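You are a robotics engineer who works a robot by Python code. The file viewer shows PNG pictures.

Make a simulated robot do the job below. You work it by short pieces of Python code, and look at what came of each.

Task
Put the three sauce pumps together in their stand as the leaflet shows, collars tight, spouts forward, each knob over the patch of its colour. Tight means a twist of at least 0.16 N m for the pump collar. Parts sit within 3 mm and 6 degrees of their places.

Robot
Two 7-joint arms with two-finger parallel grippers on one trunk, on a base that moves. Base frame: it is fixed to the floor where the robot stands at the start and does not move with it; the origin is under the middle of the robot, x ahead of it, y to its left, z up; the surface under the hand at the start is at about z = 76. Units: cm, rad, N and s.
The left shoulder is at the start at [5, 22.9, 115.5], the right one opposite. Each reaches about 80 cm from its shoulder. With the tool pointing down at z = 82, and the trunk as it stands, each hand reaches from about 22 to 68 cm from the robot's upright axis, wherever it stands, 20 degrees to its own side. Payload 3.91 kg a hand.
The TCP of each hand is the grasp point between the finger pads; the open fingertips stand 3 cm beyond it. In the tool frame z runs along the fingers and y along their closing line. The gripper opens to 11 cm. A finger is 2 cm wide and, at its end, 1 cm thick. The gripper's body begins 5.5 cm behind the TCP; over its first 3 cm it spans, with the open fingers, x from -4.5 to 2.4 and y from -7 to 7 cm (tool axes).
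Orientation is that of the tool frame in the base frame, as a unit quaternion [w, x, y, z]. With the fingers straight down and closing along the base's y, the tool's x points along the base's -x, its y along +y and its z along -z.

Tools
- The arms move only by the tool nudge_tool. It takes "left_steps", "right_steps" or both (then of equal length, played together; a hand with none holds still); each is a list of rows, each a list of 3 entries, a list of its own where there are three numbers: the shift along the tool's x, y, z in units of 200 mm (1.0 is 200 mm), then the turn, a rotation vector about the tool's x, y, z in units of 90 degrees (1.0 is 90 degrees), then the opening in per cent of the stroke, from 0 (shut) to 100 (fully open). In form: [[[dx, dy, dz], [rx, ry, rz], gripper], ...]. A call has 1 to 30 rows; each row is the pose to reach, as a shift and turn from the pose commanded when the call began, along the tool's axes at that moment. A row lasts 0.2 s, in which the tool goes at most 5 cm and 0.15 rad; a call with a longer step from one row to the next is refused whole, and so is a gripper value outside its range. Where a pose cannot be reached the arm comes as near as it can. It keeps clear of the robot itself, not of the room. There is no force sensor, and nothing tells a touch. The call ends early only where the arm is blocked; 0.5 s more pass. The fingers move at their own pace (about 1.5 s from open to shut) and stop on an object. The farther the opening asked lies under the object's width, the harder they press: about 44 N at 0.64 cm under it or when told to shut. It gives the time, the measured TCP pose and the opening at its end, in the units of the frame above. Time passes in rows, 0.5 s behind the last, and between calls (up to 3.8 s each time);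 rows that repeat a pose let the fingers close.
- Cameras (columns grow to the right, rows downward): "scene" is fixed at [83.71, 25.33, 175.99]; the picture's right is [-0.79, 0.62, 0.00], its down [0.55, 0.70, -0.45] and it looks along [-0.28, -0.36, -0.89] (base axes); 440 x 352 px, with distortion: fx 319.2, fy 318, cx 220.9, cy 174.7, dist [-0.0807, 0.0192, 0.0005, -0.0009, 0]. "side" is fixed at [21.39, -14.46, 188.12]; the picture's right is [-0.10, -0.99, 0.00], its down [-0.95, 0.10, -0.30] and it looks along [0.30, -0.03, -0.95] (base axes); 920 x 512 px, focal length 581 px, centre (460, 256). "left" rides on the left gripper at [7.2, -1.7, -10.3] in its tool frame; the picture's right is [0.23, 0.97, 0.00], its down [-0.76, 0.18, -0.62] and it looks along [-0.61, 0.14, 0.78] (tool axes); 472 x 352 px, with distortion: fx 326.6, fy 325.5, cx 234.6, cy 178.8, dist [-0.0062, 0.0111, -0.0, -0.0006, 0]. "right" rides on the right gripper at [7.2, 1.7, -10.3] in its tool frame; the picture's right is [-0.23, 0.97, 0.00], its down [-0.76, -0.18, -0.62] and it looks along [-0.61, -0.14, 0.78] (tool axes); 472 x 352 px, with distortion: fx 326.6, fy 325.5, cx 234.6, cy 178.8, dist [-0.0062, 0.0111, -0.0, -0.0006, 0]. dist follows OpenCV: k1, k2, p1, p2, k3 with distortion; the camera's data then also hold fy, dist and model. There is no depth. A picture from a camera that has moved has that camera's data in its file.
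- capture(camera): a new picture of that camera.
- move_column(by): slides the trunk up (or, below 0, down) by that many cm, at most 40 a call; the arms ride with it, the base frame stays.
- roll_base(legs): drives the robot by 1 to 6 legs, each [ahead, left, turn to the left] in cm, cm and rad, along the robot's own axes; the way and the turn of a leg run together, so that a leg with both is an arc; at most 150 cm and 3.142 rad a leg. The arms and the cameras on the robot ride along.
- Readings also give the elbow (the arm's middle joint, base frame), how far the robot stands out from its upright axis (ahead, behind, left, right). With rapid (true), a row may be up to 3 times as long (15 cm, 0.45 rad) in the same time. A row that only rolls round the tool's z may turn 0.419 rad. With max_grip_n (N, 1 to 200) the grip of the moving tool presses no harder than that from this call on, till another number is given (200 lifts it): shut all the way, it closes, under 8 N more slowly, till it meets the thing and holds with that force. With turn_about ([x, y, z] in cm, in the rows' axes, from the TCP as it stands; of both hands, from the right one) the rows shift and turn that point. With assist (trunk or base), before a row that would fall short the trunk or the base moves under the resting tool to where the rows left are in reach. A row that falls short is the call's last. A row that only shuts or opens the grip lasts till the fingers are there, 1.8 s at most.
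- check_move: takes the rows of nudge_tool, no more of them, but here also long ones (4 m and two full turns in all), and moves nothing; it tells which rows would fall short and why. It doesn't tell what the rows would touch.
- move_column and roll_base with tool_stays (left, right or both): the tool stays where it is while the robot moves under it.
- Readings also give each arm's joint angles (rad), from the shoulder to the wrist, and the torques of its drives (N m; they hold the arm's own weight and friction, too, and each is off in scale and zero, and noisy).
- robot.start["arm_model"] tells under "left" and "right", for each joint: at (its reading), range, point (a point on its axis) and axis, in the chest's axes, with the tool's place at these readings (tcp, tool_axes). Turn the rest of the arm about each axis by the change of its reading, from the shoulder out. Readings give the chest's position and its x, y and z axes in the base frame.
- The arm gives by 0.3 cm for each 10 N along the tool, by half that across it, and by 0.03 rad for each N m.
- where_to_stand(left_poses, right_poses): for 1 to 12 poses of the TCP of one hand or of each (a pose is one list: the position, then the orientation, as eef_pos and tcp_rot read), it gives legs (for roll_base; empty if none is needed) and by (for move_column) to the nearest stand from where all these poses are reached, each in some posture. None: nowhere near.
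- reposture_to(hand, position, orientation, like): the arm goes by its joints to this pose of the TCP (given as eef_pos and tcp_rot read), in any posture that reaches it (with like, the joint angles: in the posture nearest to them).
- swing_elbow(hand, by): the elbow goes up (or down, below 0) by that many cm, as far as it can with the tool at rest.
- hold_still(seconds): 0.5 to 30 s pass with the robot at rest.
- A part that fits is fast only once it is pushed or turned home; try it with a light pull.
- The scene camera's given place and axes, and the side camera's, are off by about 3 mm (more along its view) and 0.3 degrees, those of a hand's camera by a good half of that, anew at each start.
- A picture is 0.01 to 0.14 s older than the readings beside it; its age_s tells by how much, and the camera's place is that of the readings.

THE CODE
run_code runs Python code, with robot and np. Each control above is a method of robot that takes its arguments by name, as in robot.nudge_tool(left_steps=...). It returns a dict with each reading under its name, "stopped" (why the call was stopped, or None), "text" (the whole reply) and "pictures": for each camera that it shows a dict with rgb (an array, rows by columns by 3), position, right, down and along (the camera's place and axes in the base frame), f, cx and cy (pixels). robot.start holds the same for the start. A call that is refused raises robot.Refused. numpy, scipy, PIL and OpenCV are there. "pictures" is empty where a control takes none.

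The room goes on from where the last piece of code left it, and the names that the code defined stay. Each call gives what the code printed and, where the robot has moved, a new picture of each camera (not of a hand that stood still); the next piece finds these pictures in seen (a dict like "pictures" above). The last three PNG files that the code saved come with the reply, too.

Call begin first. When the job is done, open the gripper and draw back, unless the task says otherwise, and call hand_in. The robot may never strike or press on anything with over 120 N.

Request:
begin()

```text
The code runs in /workdir/runs/start0.
time: 0.0
left_eef_pos: [54.83, 20.89, 113.58]
left_tcp_rot: [0.0, 0.0, 1.0, 0.0]
left_finger_gap: 11.0
left_joint angles: [1.857, 0.545, -1.489, 1.189, -1.424, 1.874, -2.464]
left_joint torques: [9.62, -2.37, 5.27, -1.11, 0.02, 0.22, 0.15]
left_elbow: [31.36, 36.88, 123.49]
right_eef_pos: [32.89, -12.66, 106.27]
right_tcp_rot: [0.0, 0.001, 1.0, 0.0]
right_finger_gap: 11.0
right_joint angles: [1.449, 0.648, -1.072, 2.201, -1.393, 1.97, -1.578]
right_joint torques: [10.77, 0.77, 7.1, -0.71, 0.15, -0.12, 0.02]
right_elbow: [30.9, -40.31, 113.2]
trunk travel left (down, up): [-37.5, 12.8]
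robot x, y, heading: [0.35, 0.1, 0.001]
stands out: [59.7, 29.5, 43.7, 47.1]
chest position: [-0.06, -0.03, 115.57]
chest axes: [[1.0, 0.0, 0.0], [0.0, 1.0, 0.0], [0.0, 0.0, 1.0]]
at 0 s; pictures: scene, right, left, side
```

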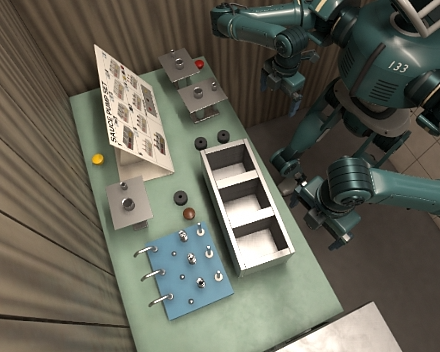

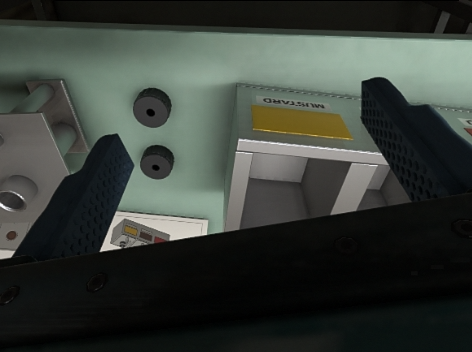

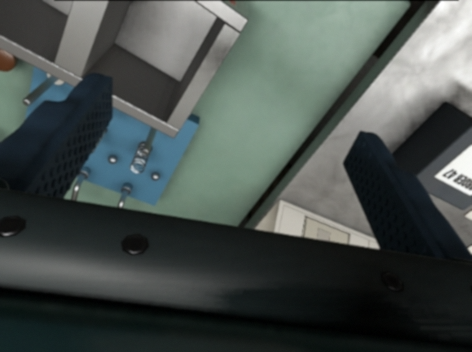

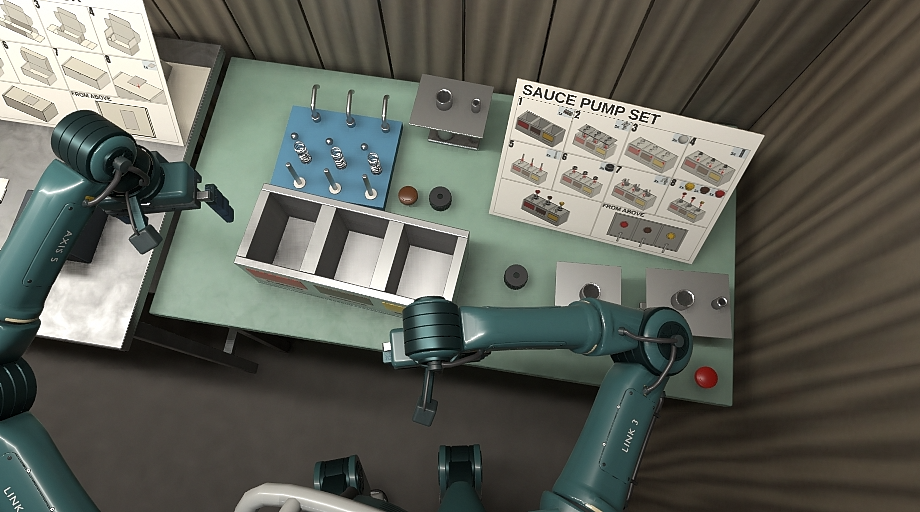

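```python
import cv2, json
from PIL import Image
S=robot.start
print(S.keys())
print(S['text'])
print(S['arm_model'])
P=S['pictures']
for k,v in P.items():
    print(k,{a:(b if a!='rgb' else b.shape) for a,b in v.items()})
def crop(img,x0,y0,x1,y1,s,name):
    c=img[y0:y1,x0:x1]
    c=cv2.resize(c,None,fx=s,fy=s,interpolation=cv2.INTER_CUBIC)
    Image.fromarray(c).save(name)
crop(P['side']['rgb'],480,70,780,280,5,'a.png')
crop(P['side']['rgb'],220,60,520,330,4,'b.png')
crop(P['scene']['rgb'],60,30,320,330,4,'c.png')
```

```text
dict_keys(['stopped', 'text', 'time', 'left_eef_pos', 'left_tcp_rot', 'left_finger_gap', 'left_joint angles', 'left_joint torques', 'left_elbow', 'right_eef_pos', 'right_tcp_rot', 'right_finger_gap', 'right_joint angles', 'right_joint torques', 'right_elbow', 'trunk travel left (down, up)', 'robot x, y, heading', 'stands out', 'chest position', 'chest axes', 'pictures', 'arm_model'])
time: 0.0
left_eef_pos: [54.83, 20.89, 113.58]
left_tcp_rot: [0.0, 0.0, 1.0, 0.0]
left_finger_gap: 11.0
left_joint angles: [1.857, 0.545, -1.489, 1.189, -1.424, 1.874, -2.464]
left_joint torques: [9.62, -2.37, 5.27, -1.11, 0.02, 0.22, 0.15]
left_elbow: [31.36, 36.88, 123.49]
right_eef_pos: [32.89, -12.66, 106.27]
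right_tcp_rot: [0.0, 0.001, 1.0, 0.0]
right_finger_gap: 11.0
right_joint angles: [1.449, 0.648, -1.072, 2.201, -1.393, 1.97, -1.578]
right_joint torques: [10.77, 0.77, 7.1, -0.71, 0.15, -0.12, 0.02]
right_elbow: [30.9, -40.31, 113.2]
trunk travel left (down, up): [-37.5, 12.8]
robot x, y, heading: [0.35, 0.1, 0.001]
stands out: [59.7, 29.5, 43.7, 47.1]
chest position: [-0.06, -0.03, 115.57]
chest axes: [[1.0, 0.0, 0.0], [0.0, 1.0, 0.0], [0.0, 0.0, 1.0]]
{'left': {'at': [1.85633, 0.54524, -1.48789, 1.18839, -1.42367, 1.87413, -2.46475], 'range': [[-1.15192, 2.96706], [-0.40143, 2.56563], [-2.56563, 2.56563], [0.03491, 2.51327], [-2.86234, 2.86234], [-2.00713, 2.00713], [-3.00197, 3.00197]], 'point': [[5.0, 16.46, 0.0], [5.0, 22.9, 0.0], [12.63, 27.72, 2.24], [31.38, 37.27, 7.92], [39.69, 33.14, 11.06], [54.88, 20.96, 17.15], [54.88, 20.96, 11.65]], 'axis': [[0.0, -1.0, 0.0], [-0.2817, 0.0, 0.9595], [-0.8204, -0.5186, -0.2408], [0.3219, -0.0707, -0.9441], [-0.7446, 0.597, -0.2986], [0.6257, 0.7801, -0.0005], [0.0004, 0.0003, 1.0]], 'slides': [False, False, False, False, False, False, False], 'tcp': [54.88, 20.95, -1.85], 'tool_axes': [[-1.0, -0.0008, 0.0004], [-0.0008, 1.0, -0.0003], [-0.0004, -0.0003, -1.0]]}, 'right': {'at': [1.44793, 0.64717, -1.07198, 2.19999, -1.39347, 1.96995, -1.57708], 'range': [[-1.15192, 2.96706], [-0.40143, 2.56563], [-2.56563, 2.56563], [0.03491, 2.51327], [-2.86234, 2.86234], [-2.00713, 2.00713], [-3.00197, 3.00197]], 'point': [[5.0, -16.46, 0.0], [5.0, -22.9, 0.0], [12.36, -28.51, -0.91], [30.71, -40.19, -2.21], [32.74, -31.5, 1.85], [32.87, -12.71, 9.78], [32.87, -12.7, 4.28]], 'axis': [[0.0, -1.0, 0.0], [-0.1226, 0.0, -0.9925], [0.7917, -0.603, -0.0978], [-0.1787, -0.3816, 0.9069], [0.0063, 0.9212, 0.3889], [-1.0, 0.0067, 0.0003], [-0.0003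, 0.0003, -1.0]], 'slides': [False, False, False, False, False, False, False], 'tcp': [32.86, -12.7, -9.22], 'tool_axes': [[-1.0, 0.0004, 0.0003], [0.0004, 1.0, 0.0003], [-0.0003, 0.0003, -1.0]]}}
scene {'position': array([ 83.71,  25.33, 175.99]), 'right': array([-0.7876,  0.6162,  0.    ]), 'down': array([ 0.5497,  0.7026, -0.4518]), 'along': array([-0.2784, -0.3558, -0.8921]), 'f': 319.2, 'cx': 220.9, 'cy': 174.7, 'fy': 318.0, 'dist': array([-0.0807,  0.0192,  0.0005, -0.0009,  0.    ]), 'model': 'radial', 'age_s': 0.047, 'rgb': (352, 440, 3)}
right {'position': array([ 25.51, -10.95, 116.59]), 'right': array([2.269e-01, 9.740e-01, 4.000e-04]), 'down': array([ 0.7609, -0.1776,  0.624 ]), 'along': array([ 0.6078, -0.1413, -0.7814]), 'f': 326.6, 'cx': 234.6, 'cy': 178.8, 'fy': 325.5, 'dist': array([-0.0062,  0.0111, -0.    , -0.0006,  0.    ]), 'model': 'radial', 'age_s': 0.04, 'rgb': (352, 472, 3)}
left {'position': array([ 47.52,  19.13, 123.96]), 'right': array([-2.273e-01,  9.739e-01, -7.000e-04]), 'down': array([0.7624, 0.1784, 0.622 ]), 'along': array([ 0.6059,  0.1409, -0.783 ]), 'f': 326.6, 'cx': 234.6, 'cy': 178.8, 'fy': 325.5, 'dist': array([-0.0062,  0.0111, -0.    , -0.0006,  0.    ]), 'model': 'radial', 'age_s': 0.037, 'rgb': (352, 472, 3)}
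side {'position': array([ 21.39, -14.46, 188.12]), 'right': array([-0.1004, -0.9949,  0.    ]), 'down': array([-0.9494,  0.0958, -0.2989]), 'along': array([ 0.2974, -0.03  , -0.9543]), 'f': 580.7, 'cx': 460.0, 'cy': 256.0, 'age_s': 0.021, 'rgb': (512, 920, 3)}
at 0 s; pictures: a.png, b.png, c.png
```

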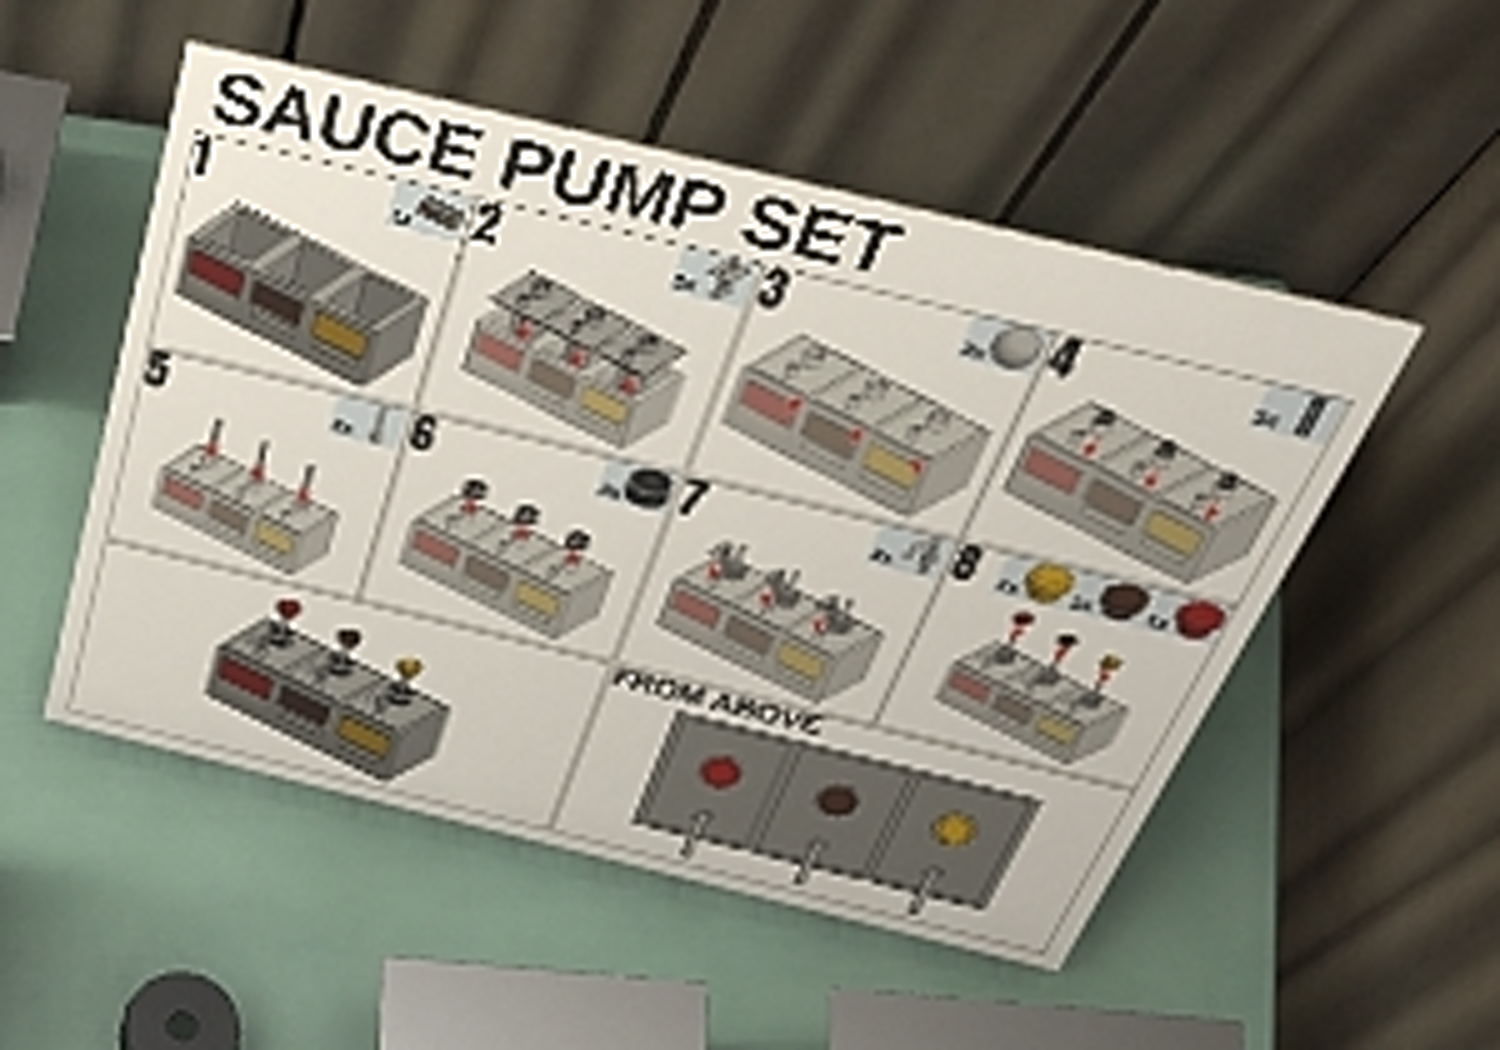

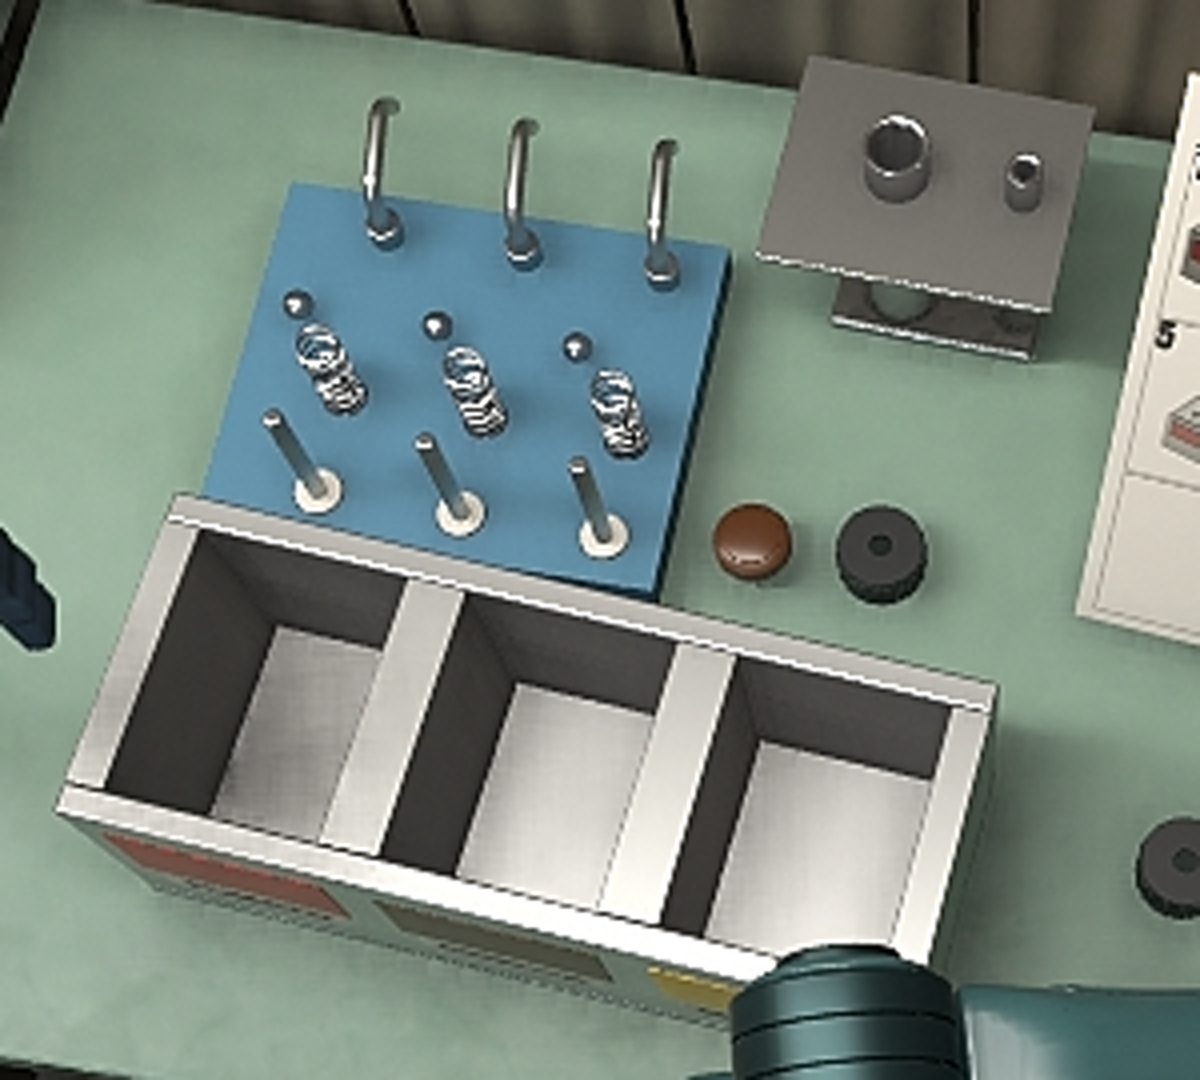

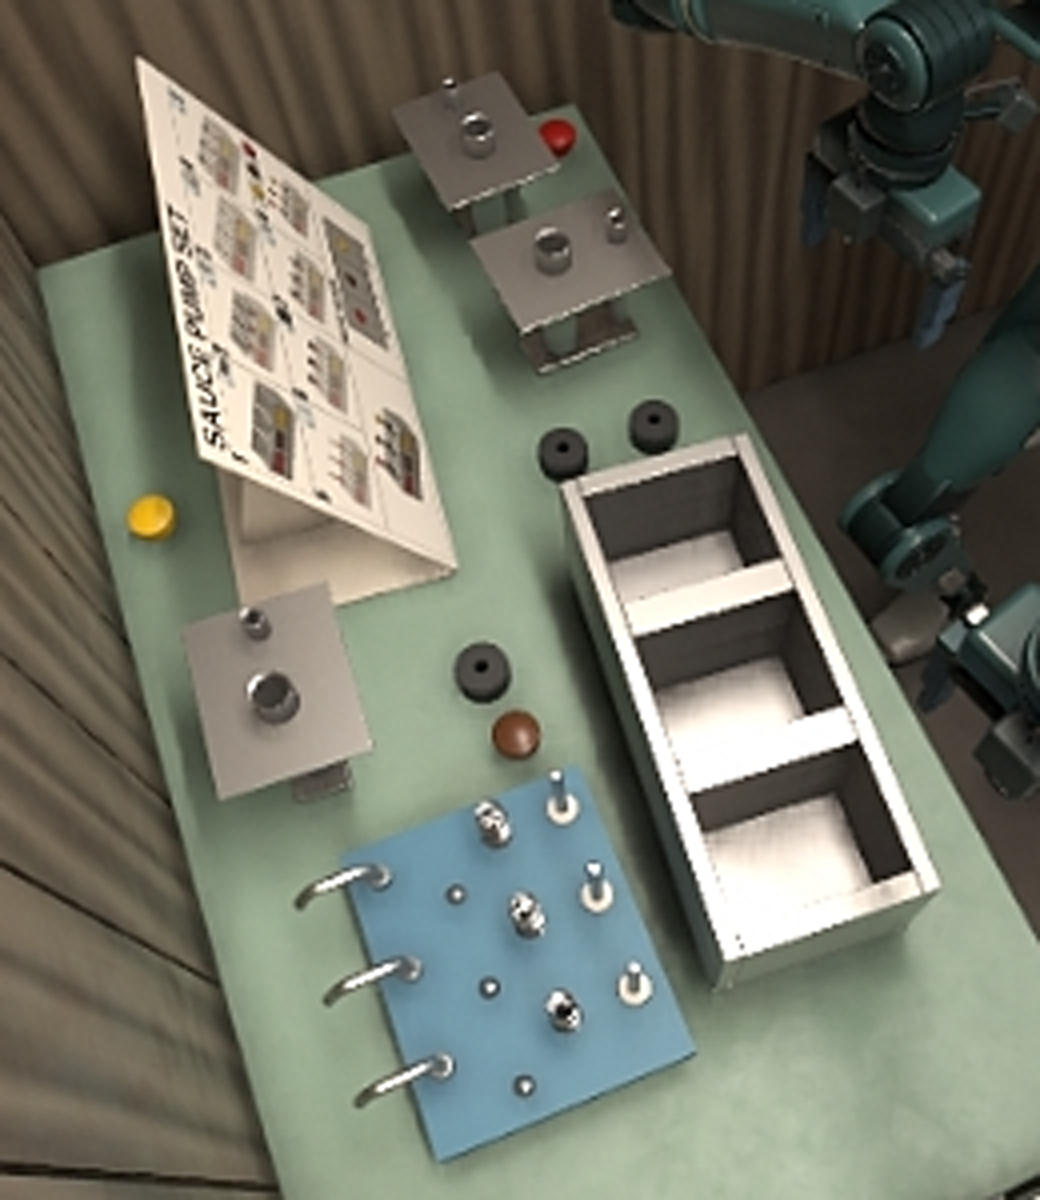

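```python
import time
lib = r'''
import numpy as np, cv2
from PIL import Image
from scipy.spatial.transform import Rotation as Rot
np.set_printoptions(precision=3,suppress=True,linewidth=160)
def q2R(q):
    q=np.array(q,float); return Rot.from_quat([q[1],q[2],q[3],q[0]]).as_matrix()
def R2q(R):
    q=Rot.from_matrix(R).as_quat(); return [float(q[3]),float(q[0]),float(q[1]),float(q[2])]
def camK(c):
    K=np.array([[c['f'],0,c['cx']],[0,c.get('fy',c['f']),c['cy']],[0,0,1.]])
    d=np.array(c.get('dist',np.zeros(5)),float)
    Rc=np.array([c['right'],c['down'],c['along']],float)
    u,s,vt=np.linalg.svd(Rc); Rc=u@vt
    return K,d,Rc,np.array(c['position'],float)
def ray(c,uv):
    K,d,Rc,p=camK(c)
    n=cv2.undistortPoints(np.array([[uv]],float),K,d)[0,0]
    v=Rc.T@np.array([n[0],n[1],1.]); return p,v/np.linalg.norm(v)
def onz(c,uv,z):
    p,v=ray(c,uv); return p+v*(z-p[2])/v[2]
def proj(c,X):
    K,d,Rc,p=camK(c)
    X=np.atleast_2d(np.array(X,float))
    Y=(X-p)@Rc.T
    uv,_=cv2.projectPoints(Y,np.zeros(3),np.zeros(3),K,d)
    return uv[:,0,:].squeeze()
def tri(obs):
    A=np.zeros((3,3));b=np.zeros(3)
    for c,uv in obs:
        p,v=ray(c,uv);M=np.eye(3)-np.outer(v,v);A+=M;b+=M@p
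    X=np.linalg.solve(A,b)
    res=[float(np.linalg.norm((np.eye(3)-np.outer(ray(c,uv)[1],ray(c,uv)[1]))@(X-ray(c,uv)[0]))) for c,uv in obs]
    return X,np.round(res,2)
def crop(img,x0,y0,x1,y1,s,name=None,grid=0,gamma=1.0,marks=None):
    if isinstance(img,dict): img=img['rgb']
    x0=int(max(0,x0));y0=int(max(0,y0));x1=int(min(img.shape[1],x1));y1=int(min(img.shape[0],y1))
    c=img[y0:y1,x0:x1]
    if gamma!=1.0: c=(255*(c/255.)**gamma).astype(np.uint8)
    c=np.ascontiguousarray(cv2.resize(c,None,fx=s,fy=s,interpolation=cv2.INTER_CUBIC))
    if grid:
        for x in range((x0//grid+1)*grid,x1,grid):
            X=int((x-x0+.5)*s); cv2.line(c,(X,0),(X,8),(255,255,0),1); cv2.putText(c,str(x),(X-12,20),0,0.4,(255,255,0),1)
            for y in range((y0//grid+1)*grid,y1,grid):
                Y=int((y-y0+.5)*s); cv2.circle(c,(X,Y),1,(255,0,255),-1)
        for y in range((y0//grid+1)*grid,y1,grid):
            Y=int((y-y0+.5)*s); cv2.line(c,(0,Y),(8,Y),(255,255,0),1); cv2.putText(c,str(y),(10,Y+4),0,0.4,(255,255,0),1)
    if marks is not None:
        for m in np.atleast_2d(marks):
            X=int(round((m[0]-x0+.5)*s-.5));Y=int(round((m[1]-y0+.5)*s-.5))
            cv2.circle(c,(X,Y),1,(255,0,0),-1)
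    if name: Image.fromarray(c).save(name)
    return c
'''
open('lib.py','w').write(lib); exec(lib)
sc,sd=P['scene'],P['side']
def b(x,y): return (220+x/4-.375,60+y/4-.375)
def cc(x,y): return (60+x/4-.375,30+y/4-.375)
for n,p,q in [('brown',b(752,540),cc(517,734)),('collarA',b(880,545),cc(481,667)),('lidA big',b(897,145),cc(269,690)),('lidA small',b(1025,167),cc(251,617)),
  ('ball3',b(576,347),cc(456,893)),('ball2',b(437,325),cc(489,987)),('ball1',b(297,304),cc(524,1085)),
  ('rod3top',b(578,464),cc(556,777)),('rod2top',b(424,441),cc(595,870)),('rod1top',b(272,417),cc(634,968)),
  ('rod3bot',b(603,536),cc(562,808)),('stand backleft',b(175,494),cc(722,962)),('stand frontleft',b(57,808),cc(940,887)),('stand backright',b(997,686),cc(560,481)),
  ('tray bl',b(293,183),cc(441,1161)),('tray br',b(730,248),cc(339,857)),
  ('spout3 base',b(660,268),cc(378,877)),('spring3top',b(612,390),cc(488,815)),
  ('collarB',(516,275),cc(562,447)),('lidC big',(682.5,298),cc(476,128)),('red',(706,377),cc(557,136)),('lidB big',(592,291),cc(550,243)),
  ('leaf tl',(517.5,78),cc(200,457)),('leaf tr',(764.5,135),cc(137,58)),('leaf bl',(489,213.5),cc(456,570))]:
    print(n,*tri([(sd,p),(sc,q)]))
print(onz(sc,cc(151,516),78.5),onz(sc,cc(653,420),78.5))
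```

```text
brown [69.906 -8.749 78.425] [0.23 0.23]
collarA [ 68.869 -15.255  78.703] [0.25 0.25]
lidA big [ 83.852 -17.81   91.478] [0.21 0.21]
lidA small [ 81.98  -23.709  91.505] [0.15 0.15]
ball3 [81.111 -0.609 79.84 ] [0.34 0.34]
ball2 [83.157  6.567 79.724] [0.32 0.32]
ball1 [85.115 13.753 79.775] [0.37 0.37]
rod3top [70.82  -1.259 87.114] [0.24 0.24]
rod2top [72.718  5.97  87.207] [0.25 0.25]
rod1top [74.688 13.082 87.323] [0.32 0.32]
rod3bot [70.726 -1.31  78.919] [0.33 0.33]
stand backleft [70.023 16.818 89.676] [0.46 0.46]
stand frontleft [55.224 22.079 89.672] [0.36 0.36]
stand backright [ 56.616 -19.792  90.006] [0.24 0.24]
tray bl [92.802 14.146 79.026] [0.25 0.25]
tray br [86.729 -8.851 78.726] [0.26 0.26]
spout3 base [85.139 -5.217 80.066] [0.3 0.3]
spring3top [76.091 -2.795 84.265] [0.28 0.28]
collarB [ 50.728 -28.632  78.519] [0.25 0.25]
lidC big [ 40.461 -54.882  91.049] [0.23 0.23]
red [ 27.626 -61.415  77.648] [0.07 0.07]
lidB big [ 43.228 -39.634  90.792] [0.13 0.13]
leaf tl [ 78.893 -30.201 102.481] [0.09 0.09]
leaf tr [ 63.915 -69.389 102.408] [0. 0.]
leaf bl [ 64.943 -25.104  76.469] [0.33 0.33]
[ 83.894 -45.679  78.5  ] [ 42.538 -26.115  78.5  ]
at 0 s; pictures: none, as the robot has not moved
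```

```python
lib2 = r'''
def rotz(a): return Rot.from_euler('z',a,degrees=True).as_matrix()
def roty(a): return Rot.from_euler('y',a,degrees=True).as_matrix()
def rotx(a): return Rot.from_euler('x',a,degrees=True).as_matrix()
RD=np.array([[-1,0,0],[0,1,0],[0,0,-1.]])
def ori(yaw=0,pitch=0,roll=0):
    # yaw about base z; pitch>0: fingers lean forward (to the heading); roll about tool z
    return rotz(yaw)@roty(-pitch)@RD@rotz(roll)
def upd(r):
    global last
    if 'left_eef_pos' in r: last=r
    return r
def meas(h,r=None):
    r=r or last
    return np.array(r[h+'_eef_pos'],float),q2R(r[h+'_tcp_rot'])
def sync(h=None):
    for k in ([h] if h else ['left','right']): cmd[k]=meas(k)
def st(h,r=None):
    r=r or last
    p,R=meas(h,r); pc,Rc=cmd[h]
    e=Rot.from_matrix(R@Rc.T).as_rotvec(degrees=True)
    print(h,'t',r['time'],'p',p,'err',np.round(p-pc,2),'rerr',np.round(e,1),'gap',r[h+'_finger_gap'],'q',r[h+'_joint angles'],'STOP:'+str(r['stopped']) if r['stopped'] else '')
def path(h,wps,v=3.0,w=0.12,wz=None,start=None):
    p0,R0=start or cmd[h]; out=[]; g=grip[h]
    for wp in wps:
        p1=p0 if wp[0] is None else np.array(wp[0],float); R1=R0 if wp[1] is None else wp[1]
        g1=g if len(wp)<3 or wp[2] is None else wp[2]
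        rv=Rot.from_matrix(R0.T@R1).as_rotvec()
        ww=w
        if wz and np.linalg.norm(rv[:2])<1e-6 and np.linalg.norm(p1-p0)<1e-6: ww=wz
        n=max(1,int(np.ceil(max(np.linalg.norm(p1-p0)/v,np.linalg.norm(rv)/ww)-1e-9)))
        for i in range(1,n+1):
            out.append((p0+(p1-p0)*i/n,R0@Rot.from_rotvec(rv*i/n).as_matrix(),g1))
        p0,R0,g=p1,R1,g1
    return out
def rows(h,pl):
    p0,R0=cmd[h]
    return [[(R0.T@(p-p0)/20).tolist(),(Rot.from_matrix(R0.T@R).as_rotvec()/(np.pi/2)).tolist(),float(g)] for p,R,g in pl]
def play(h,pl,quiet=False,**kw):
    r=None
    while pl:
        # keep each call under ~170 deg of turn
        n=min(30,len(pl))
        for i in range(n):
            if np.linalg.norm(Rot.from_matrix(cmd[h][1].T@pl[i][1]).as_rotvec())>2.9: n=max(1,i);break
        ch,pl=pl[:n],pl[n:]
        r=upd(robot.nudge_tool(**{h+'_steps':rows(h,ch)},**kw))
        grip[h]=ch[-1][2]
        if r['stopped']:
            print('STOPPED',r['stopped']); print(r['text']); cmd[h]=meas(h); break
        cmd[h]=(ch[-1][0],ch[-1][1])
    if not quiet: st(h)
    return r
def go(h,p=None,R=None,g=None,v=3.0,w=0.12,wz=None,**kw):
    return play(h,path(h,[(p,R,g)],v,w,wz),**kw)
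def gos(h,wps,v=3.0,w=0.12,wz=None,**kw):
    return play(h,path(h,wps,v,w,wz),**kw)
def rel(h,d,**kw): return go(h,cmd[h][0]+np.array(d,float),**kw)
def gr(h,cm,n=2,**kw):
    return play(h,[(cmd[h][0],cmd[h][1],max(0,min(100,cm/11*100)))]*n,**kw)
def G(cm): return max(0,min(100,cm/11*100))
def chk(h,wps):
    pl=[];p0,R0=cmd[h]
    for wp in wps:
        p0=p0 if wp[0] is None else np.array(wp[0],float);R0=R0 if wp[1] is None else wp[1]
        pl.append((p0,R0,grip[h]))
    r=robot.check_move(**{h+'_steps':rows(h,pl)}); print(r['text']); return r
def cap(c):
    r=robot.capture(camera=c); upd(r); return r['pictures'][c]
CAMP={'left':np.array([7.2,-1.7,-10.3]),'right':np.array([7.2,1.7,-10.3])}
'''
open('lib2.py','w').write(lib2); exec(lib2)
last=S; cmd={}; grip={'left':100,'right':100}
cmd['left']=(meas('left')[0],RD.copy()); cmd['right']=(meas('right')[0],RD.copy())
R=ori(-13,20)
cam=np.array([46,-40,116.])
p=cam-R@CAMP['right']; print(p, R@np.array([-0.61,-0.14,0.78]))
chk('right',[([35,-20,112],None),(p,R)])
```

```text
[ 55.642 -43.971 108.784] [ 0.787 -0.325 -0.524]
every row is in reach
at 0 s; pictures: scene, side
```

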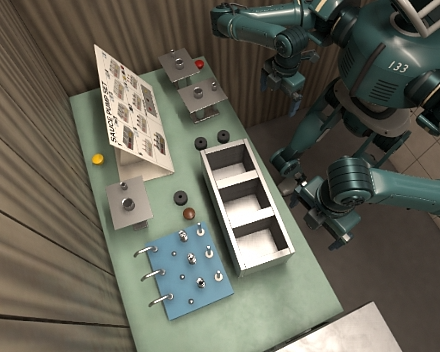

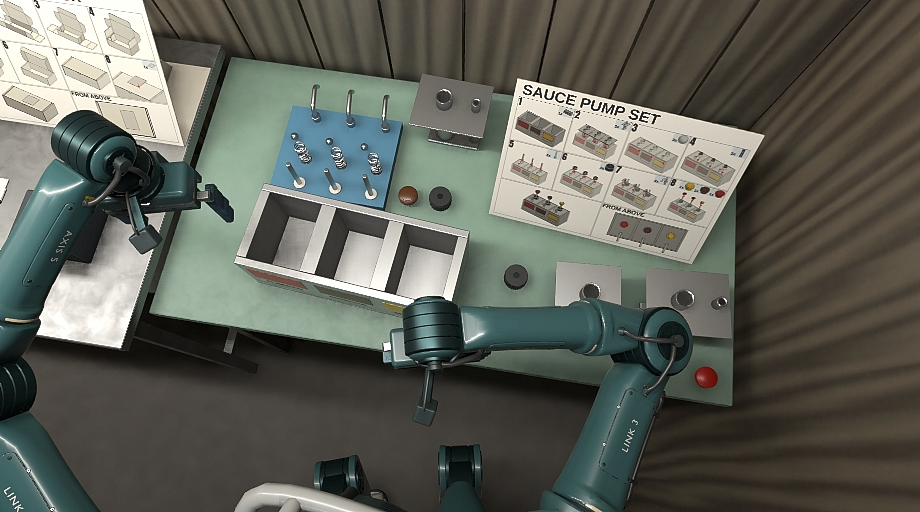

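```python
for uv in [(733,405),(736,200),(231,57),(151,314),(500,83)]: print(onz(sd,uv,76))
R=ori(-10,20)
cam=np.array([46,-37,114.])
p=cam-R@CAMP['right']
r=gos('right',[([35,-18,110],None),(p,R)],v=4)
print(r['right_elbow'],r['stands out'])
c=cap('right')
Image.fromarray(cv2.resize(c['rgb'][::-1,::-1][90:],None,fx=3,fy=3,interpolation=cv2.INTER_CUBIC)).save('a.png')
```

```text
[ 22.106 -65.918  76.   ]
[ 62.732 -76.505  76.   ]
[108.57   28.911  76.   ]
[50.555 43.528 76.   ]
[ 95.686 -30.928  76.   ]
right t 2.5 p [ 55.89 -40.6  106.76] err [ 0.05 -0.14 -0.02] rerr [-0.   0.2  0.2] gap 11.0 q [1.679, 1.049, -1.417, 1.436, -1.733, 1.531, -2.595] 
[22.19, -48.74, 117.05] [59.7, 29.5, 43.6, 54.8]
at 2 s; pictures: scene, right, side, a.png
```

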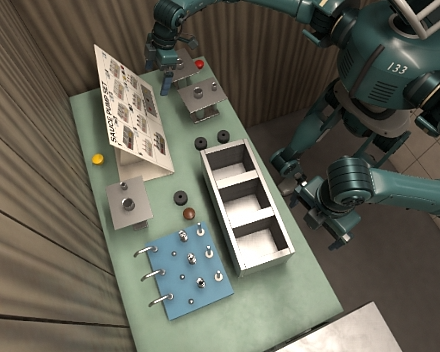

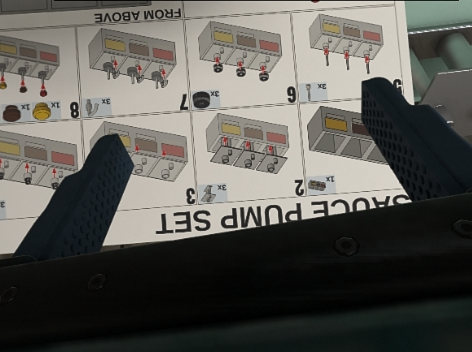

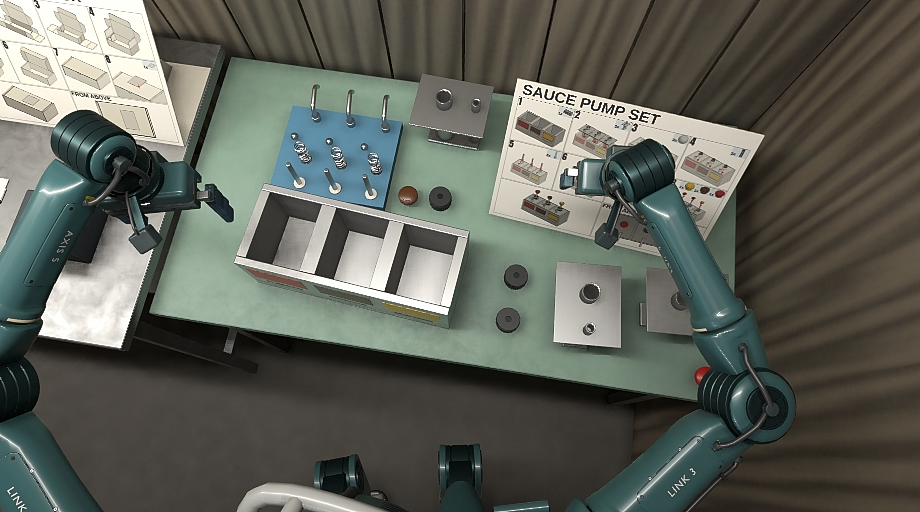

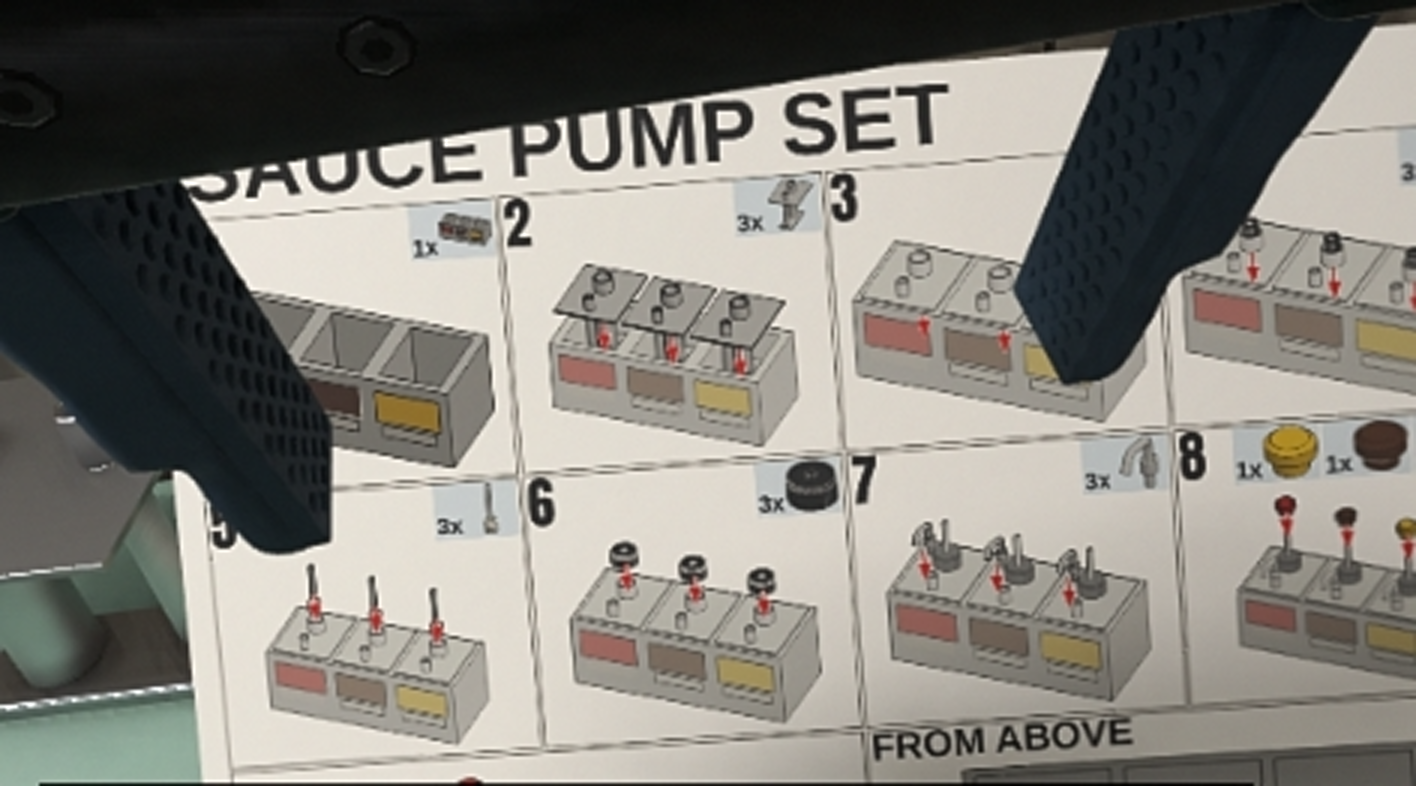

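```python
def up(c,name,s=3):
    Image.fromarray(cv2.resize(c['rgb'][::-1,::-1][90:],None,fx=s,fy=s,interpolation=cv2.INTER_CUBIC)).save(name)
R=ori(-20,20)
p=np.array([45,-46,112.])-R@CAMP['right']
r=go('right',p,R); print(r['right_elbow'],r['stands out'])
c1=cap('right'); up(c1,'a.png')
R=ori(-10,5)
p=np.array([43,-42,112.])-R@CAMP['right']; print(p)
r=go('right',p+[0,0,1],R); print(r['right_elbow'],r['stands out'])
c2=cap('right'); up(c2,'b.png')
```

```text
right t 3.8 p [ 53.94 -51.35 104.73] err [-0.15 -0.23 -0.05] rerr [ 0.1 -0.1  0. ] gap 11.0 q [1.632, 1.185, -1.407, 1.314, -1.763, 1.475, -2.676] 
[18.51, -50.83, 116.23] [59.7, 29.5, 43.6, 58.3]
[ 50.652 -45.076 102.367]
right t 4.9 p [ 50.56 -45.39 103.18] err [-0.09 -0.31 -0.19] rerr [-0.2  0.3 -0. ] gap 11.0 q [1.625, 1.129, -1.412, 1.37, -1.627, 1.702, -2.733] 
[19.89, -50.06, 116.15] [59.7, 29.5, 43.6, 56.0]
at 5 s; pictures: scene, right, side, a.png, b.png
```

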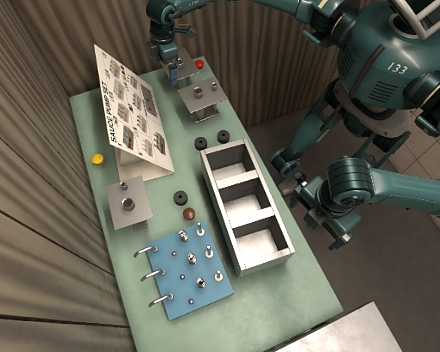

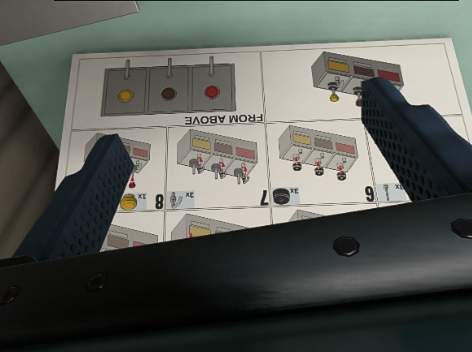

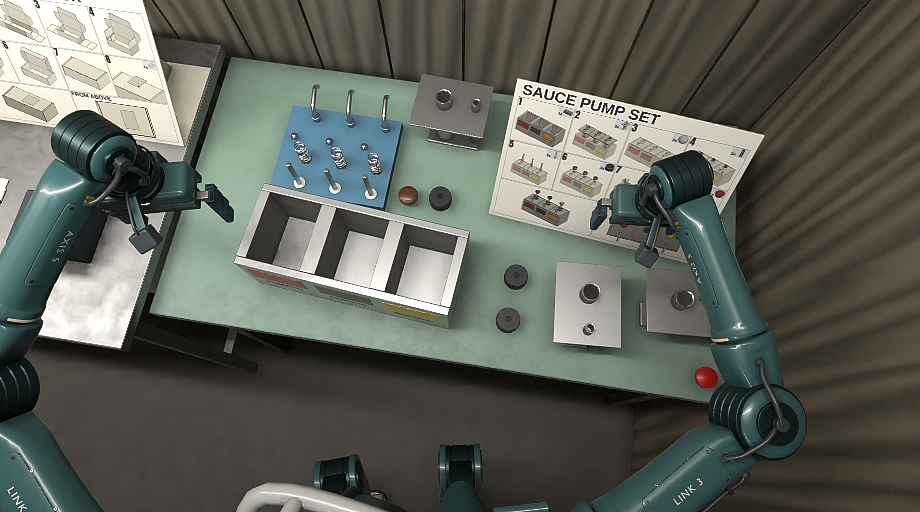

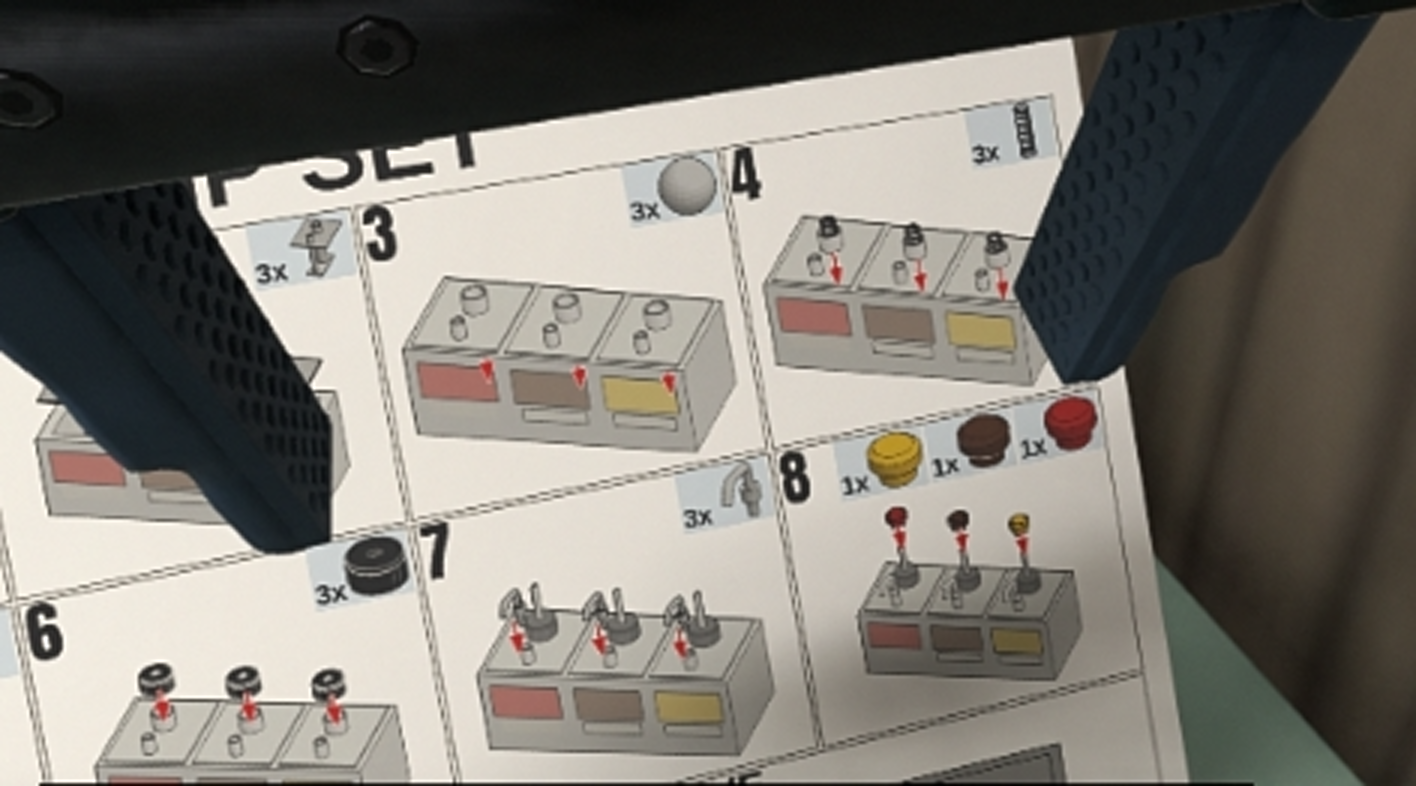

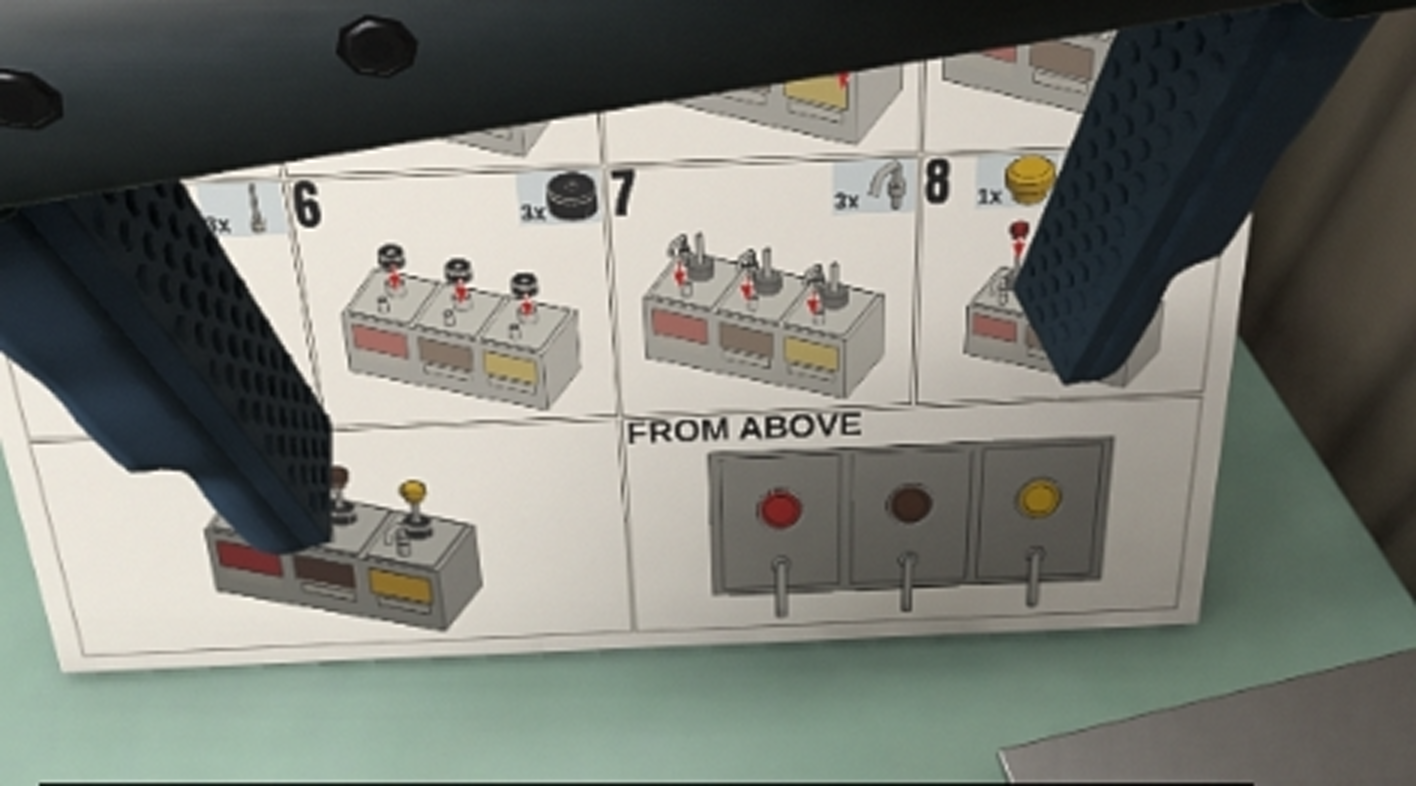

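```python
T=np.array([66,-45,92.])
views=[]
def shot(h):
    c=cap(h); c=dict(c); c['tp'],c['tR']=meas(h); c['cmd']=cmd[h]; c['q']=last[h+'_joint angles']; c['hand']=h; return c
plan=[(-20,30,0,17),(-5,20,45,17),(-35,35,70,16),(-20,45,120,17),(0,35,190,18),(-20,25,180,16),(-35,35,215,18),(-20,35,270,17),(-15,45,200,15),(-15,20,100,19),(-15,40,20,16)]
wps=[]
for y,pi,ro,d in plan:
    R=ori(y,pi,ro); wps.append((T-d*R[:,2],R))
for p,R in wps:
    r=go('right',p,R,w=0.14)
    if r['stopped']: break
    views.append(shot('right'))
    print('   ',r['right_elbow'],r['stands out'],r['chest position'])
m=np.vstack([np.hstack([v['rgb'] for v in (views+[views[0]])[i:i+4]]) for i in (0,4,8)])
Image.fromarray(m).save('a.png')
```

```text
right t 6.4 p [ 57.91 -42.13 106.6 ] err [-0.1  -0.04 -0.12] rerr [ 0.  -0.3  0.1] gap 11.0 q [1.646, 1.073, -1.422, 1.494, -1.913, 1.401, -2.377] 
    [21.37, -49.17, 116.6] [62.3, 29.5, 43.6, 55.3] [0.02, -0.11, 115.19]
right t 7.9 p [ 60.09 -44.39 107.97] err [-0.12  0.1  -0.  ] rerr [0.3 0.3 0.1] gap 11.0 q [1.662, 0.929, -1.347, 1.096, -1.738, 1.524, -2.119] 
    [24.98, -46.52, 117.46] [66.4, 29.5, 43.6, 52.9] [0.01, -0.11, 115.19]
right t 9.8 p [ 58.52 -39.81 105.15] err [ 0.04 -0.07  0.04] rerr [-0.1 -0.1 -0.1] gap 11.0 q [1.557, 0.991, -1.379, 1.562, -2.143, 1.503, -0.77] 
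    [23.66, -47.85, 115.52] [65.6, 29.5, 43.6, 54.2] [0.01, -0.1, 115.19]
right t 11.4 p [ 54.61 -40.97 104.04] err [-0.09 -0.08  0.02] rerr [ 0.1 -0.2  0.2] gap 11.0 q [1.382, 1.251, -1.269, 1.869, -2.243, 1.253, -0.03] 
    [16.28, -51.61, 113.85] [59.9, 29.5, 43.6, 58.2] [0.0, -0.11, 115.19]
right t 13.4 p [ 55.62 -45.06 106.65] err [-0.06 -0.06 -0.09] rerr [ 0.1 -0.1 -0.1] gap 11.0 q [1.398, 1.248, -1.129, 1.567, -1.806, 1.258, 0.478] 
    [16.4, -51.82, 114.11] [59.7, 29.5, 43.7, 57.7] [-0.06, 0.07, 115.06]
right t 14.3 p [ 59.52 -42.79 106.35] err [-0.13 -0.1  -0.15] rerr [-0.1  0.   0.1] gap 11.0 q [1.51, 0.962, -1.196, 1.309, -1.958, 1.529, 0.637] 
    [24.19, -46.98, 114.81] [63.8, 29.5, 43.7, 53.8] [-0.06, 0.07, 115.06]
right t 16.1 p [ 57.29 -39.05 106.7 ] err [-0.25  0.03 -0.04] rerr [-0.2 -0.2  0.1] gap 11.0 q [1.45, 0.986, -1.187, 1.62, -2.199, 1.611, 1.738] 
    [23.7, -47.55, 113.78] [64.5, 29.5, 43.7, 54.6] [-0.02, 0.01, 115.22]
right t 17.8 p [ 56.62 -41.83 105.95] err [-0.22 -0.16  0.02] rerr [0.2 0.2 0.1] gap 11.0 q [1.306, 1.1, -1.018, 1.639, -2.114, 1.468, 2.361] 
    [20.45, -49.56, 112.35] [63.6, 29.5, 43.7, 56.5] [-0.01, 0.01, 115.22]
right t 20.4 p [ 55.62 -42.28 102.61] err [-0.13 -0.03  0.  ] rerr [-0.1  0.2  0.1] gap 11.0 q [1.241, 1.264, -1.152, 1.806, -2.217, 1.147, 1.216] 
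    [15.63, -51.86, 112.48] [61.3, 29.5, 43.7, 58.4] [-0.01, -0.0, 115.22]
right t 23.3 p [ 59.66 -43.05 109.81] err [-0.06  0.27 -0.04] rerr [0.1 0.1 0.1] gap 11.0 q [1.649, 0.909, -1.265, 1.157, -1.84, 1.614, -0.932] 
    [25.27, -46.28, 117.42] [66.5, 29.5, 43.7, 52.7] [0.0, 0.03, 115.19]
right t 25.9 p [ 55.97 -42.43 104.22] err [-0.1  -0.09 -0.04] rerr [-0.1 -0.1  0.3] gap 11.0 q [1.506, 1.236, -1.384, 1.733, -2.065, 1.194, -1.976] 
    [17.16, -51.34, 114.89] [61.6, 29.5, 43.7, 57.8] [-0.02, -0.0, 115.19]
at 26 s; pictures: scene, right, side, a.png
```

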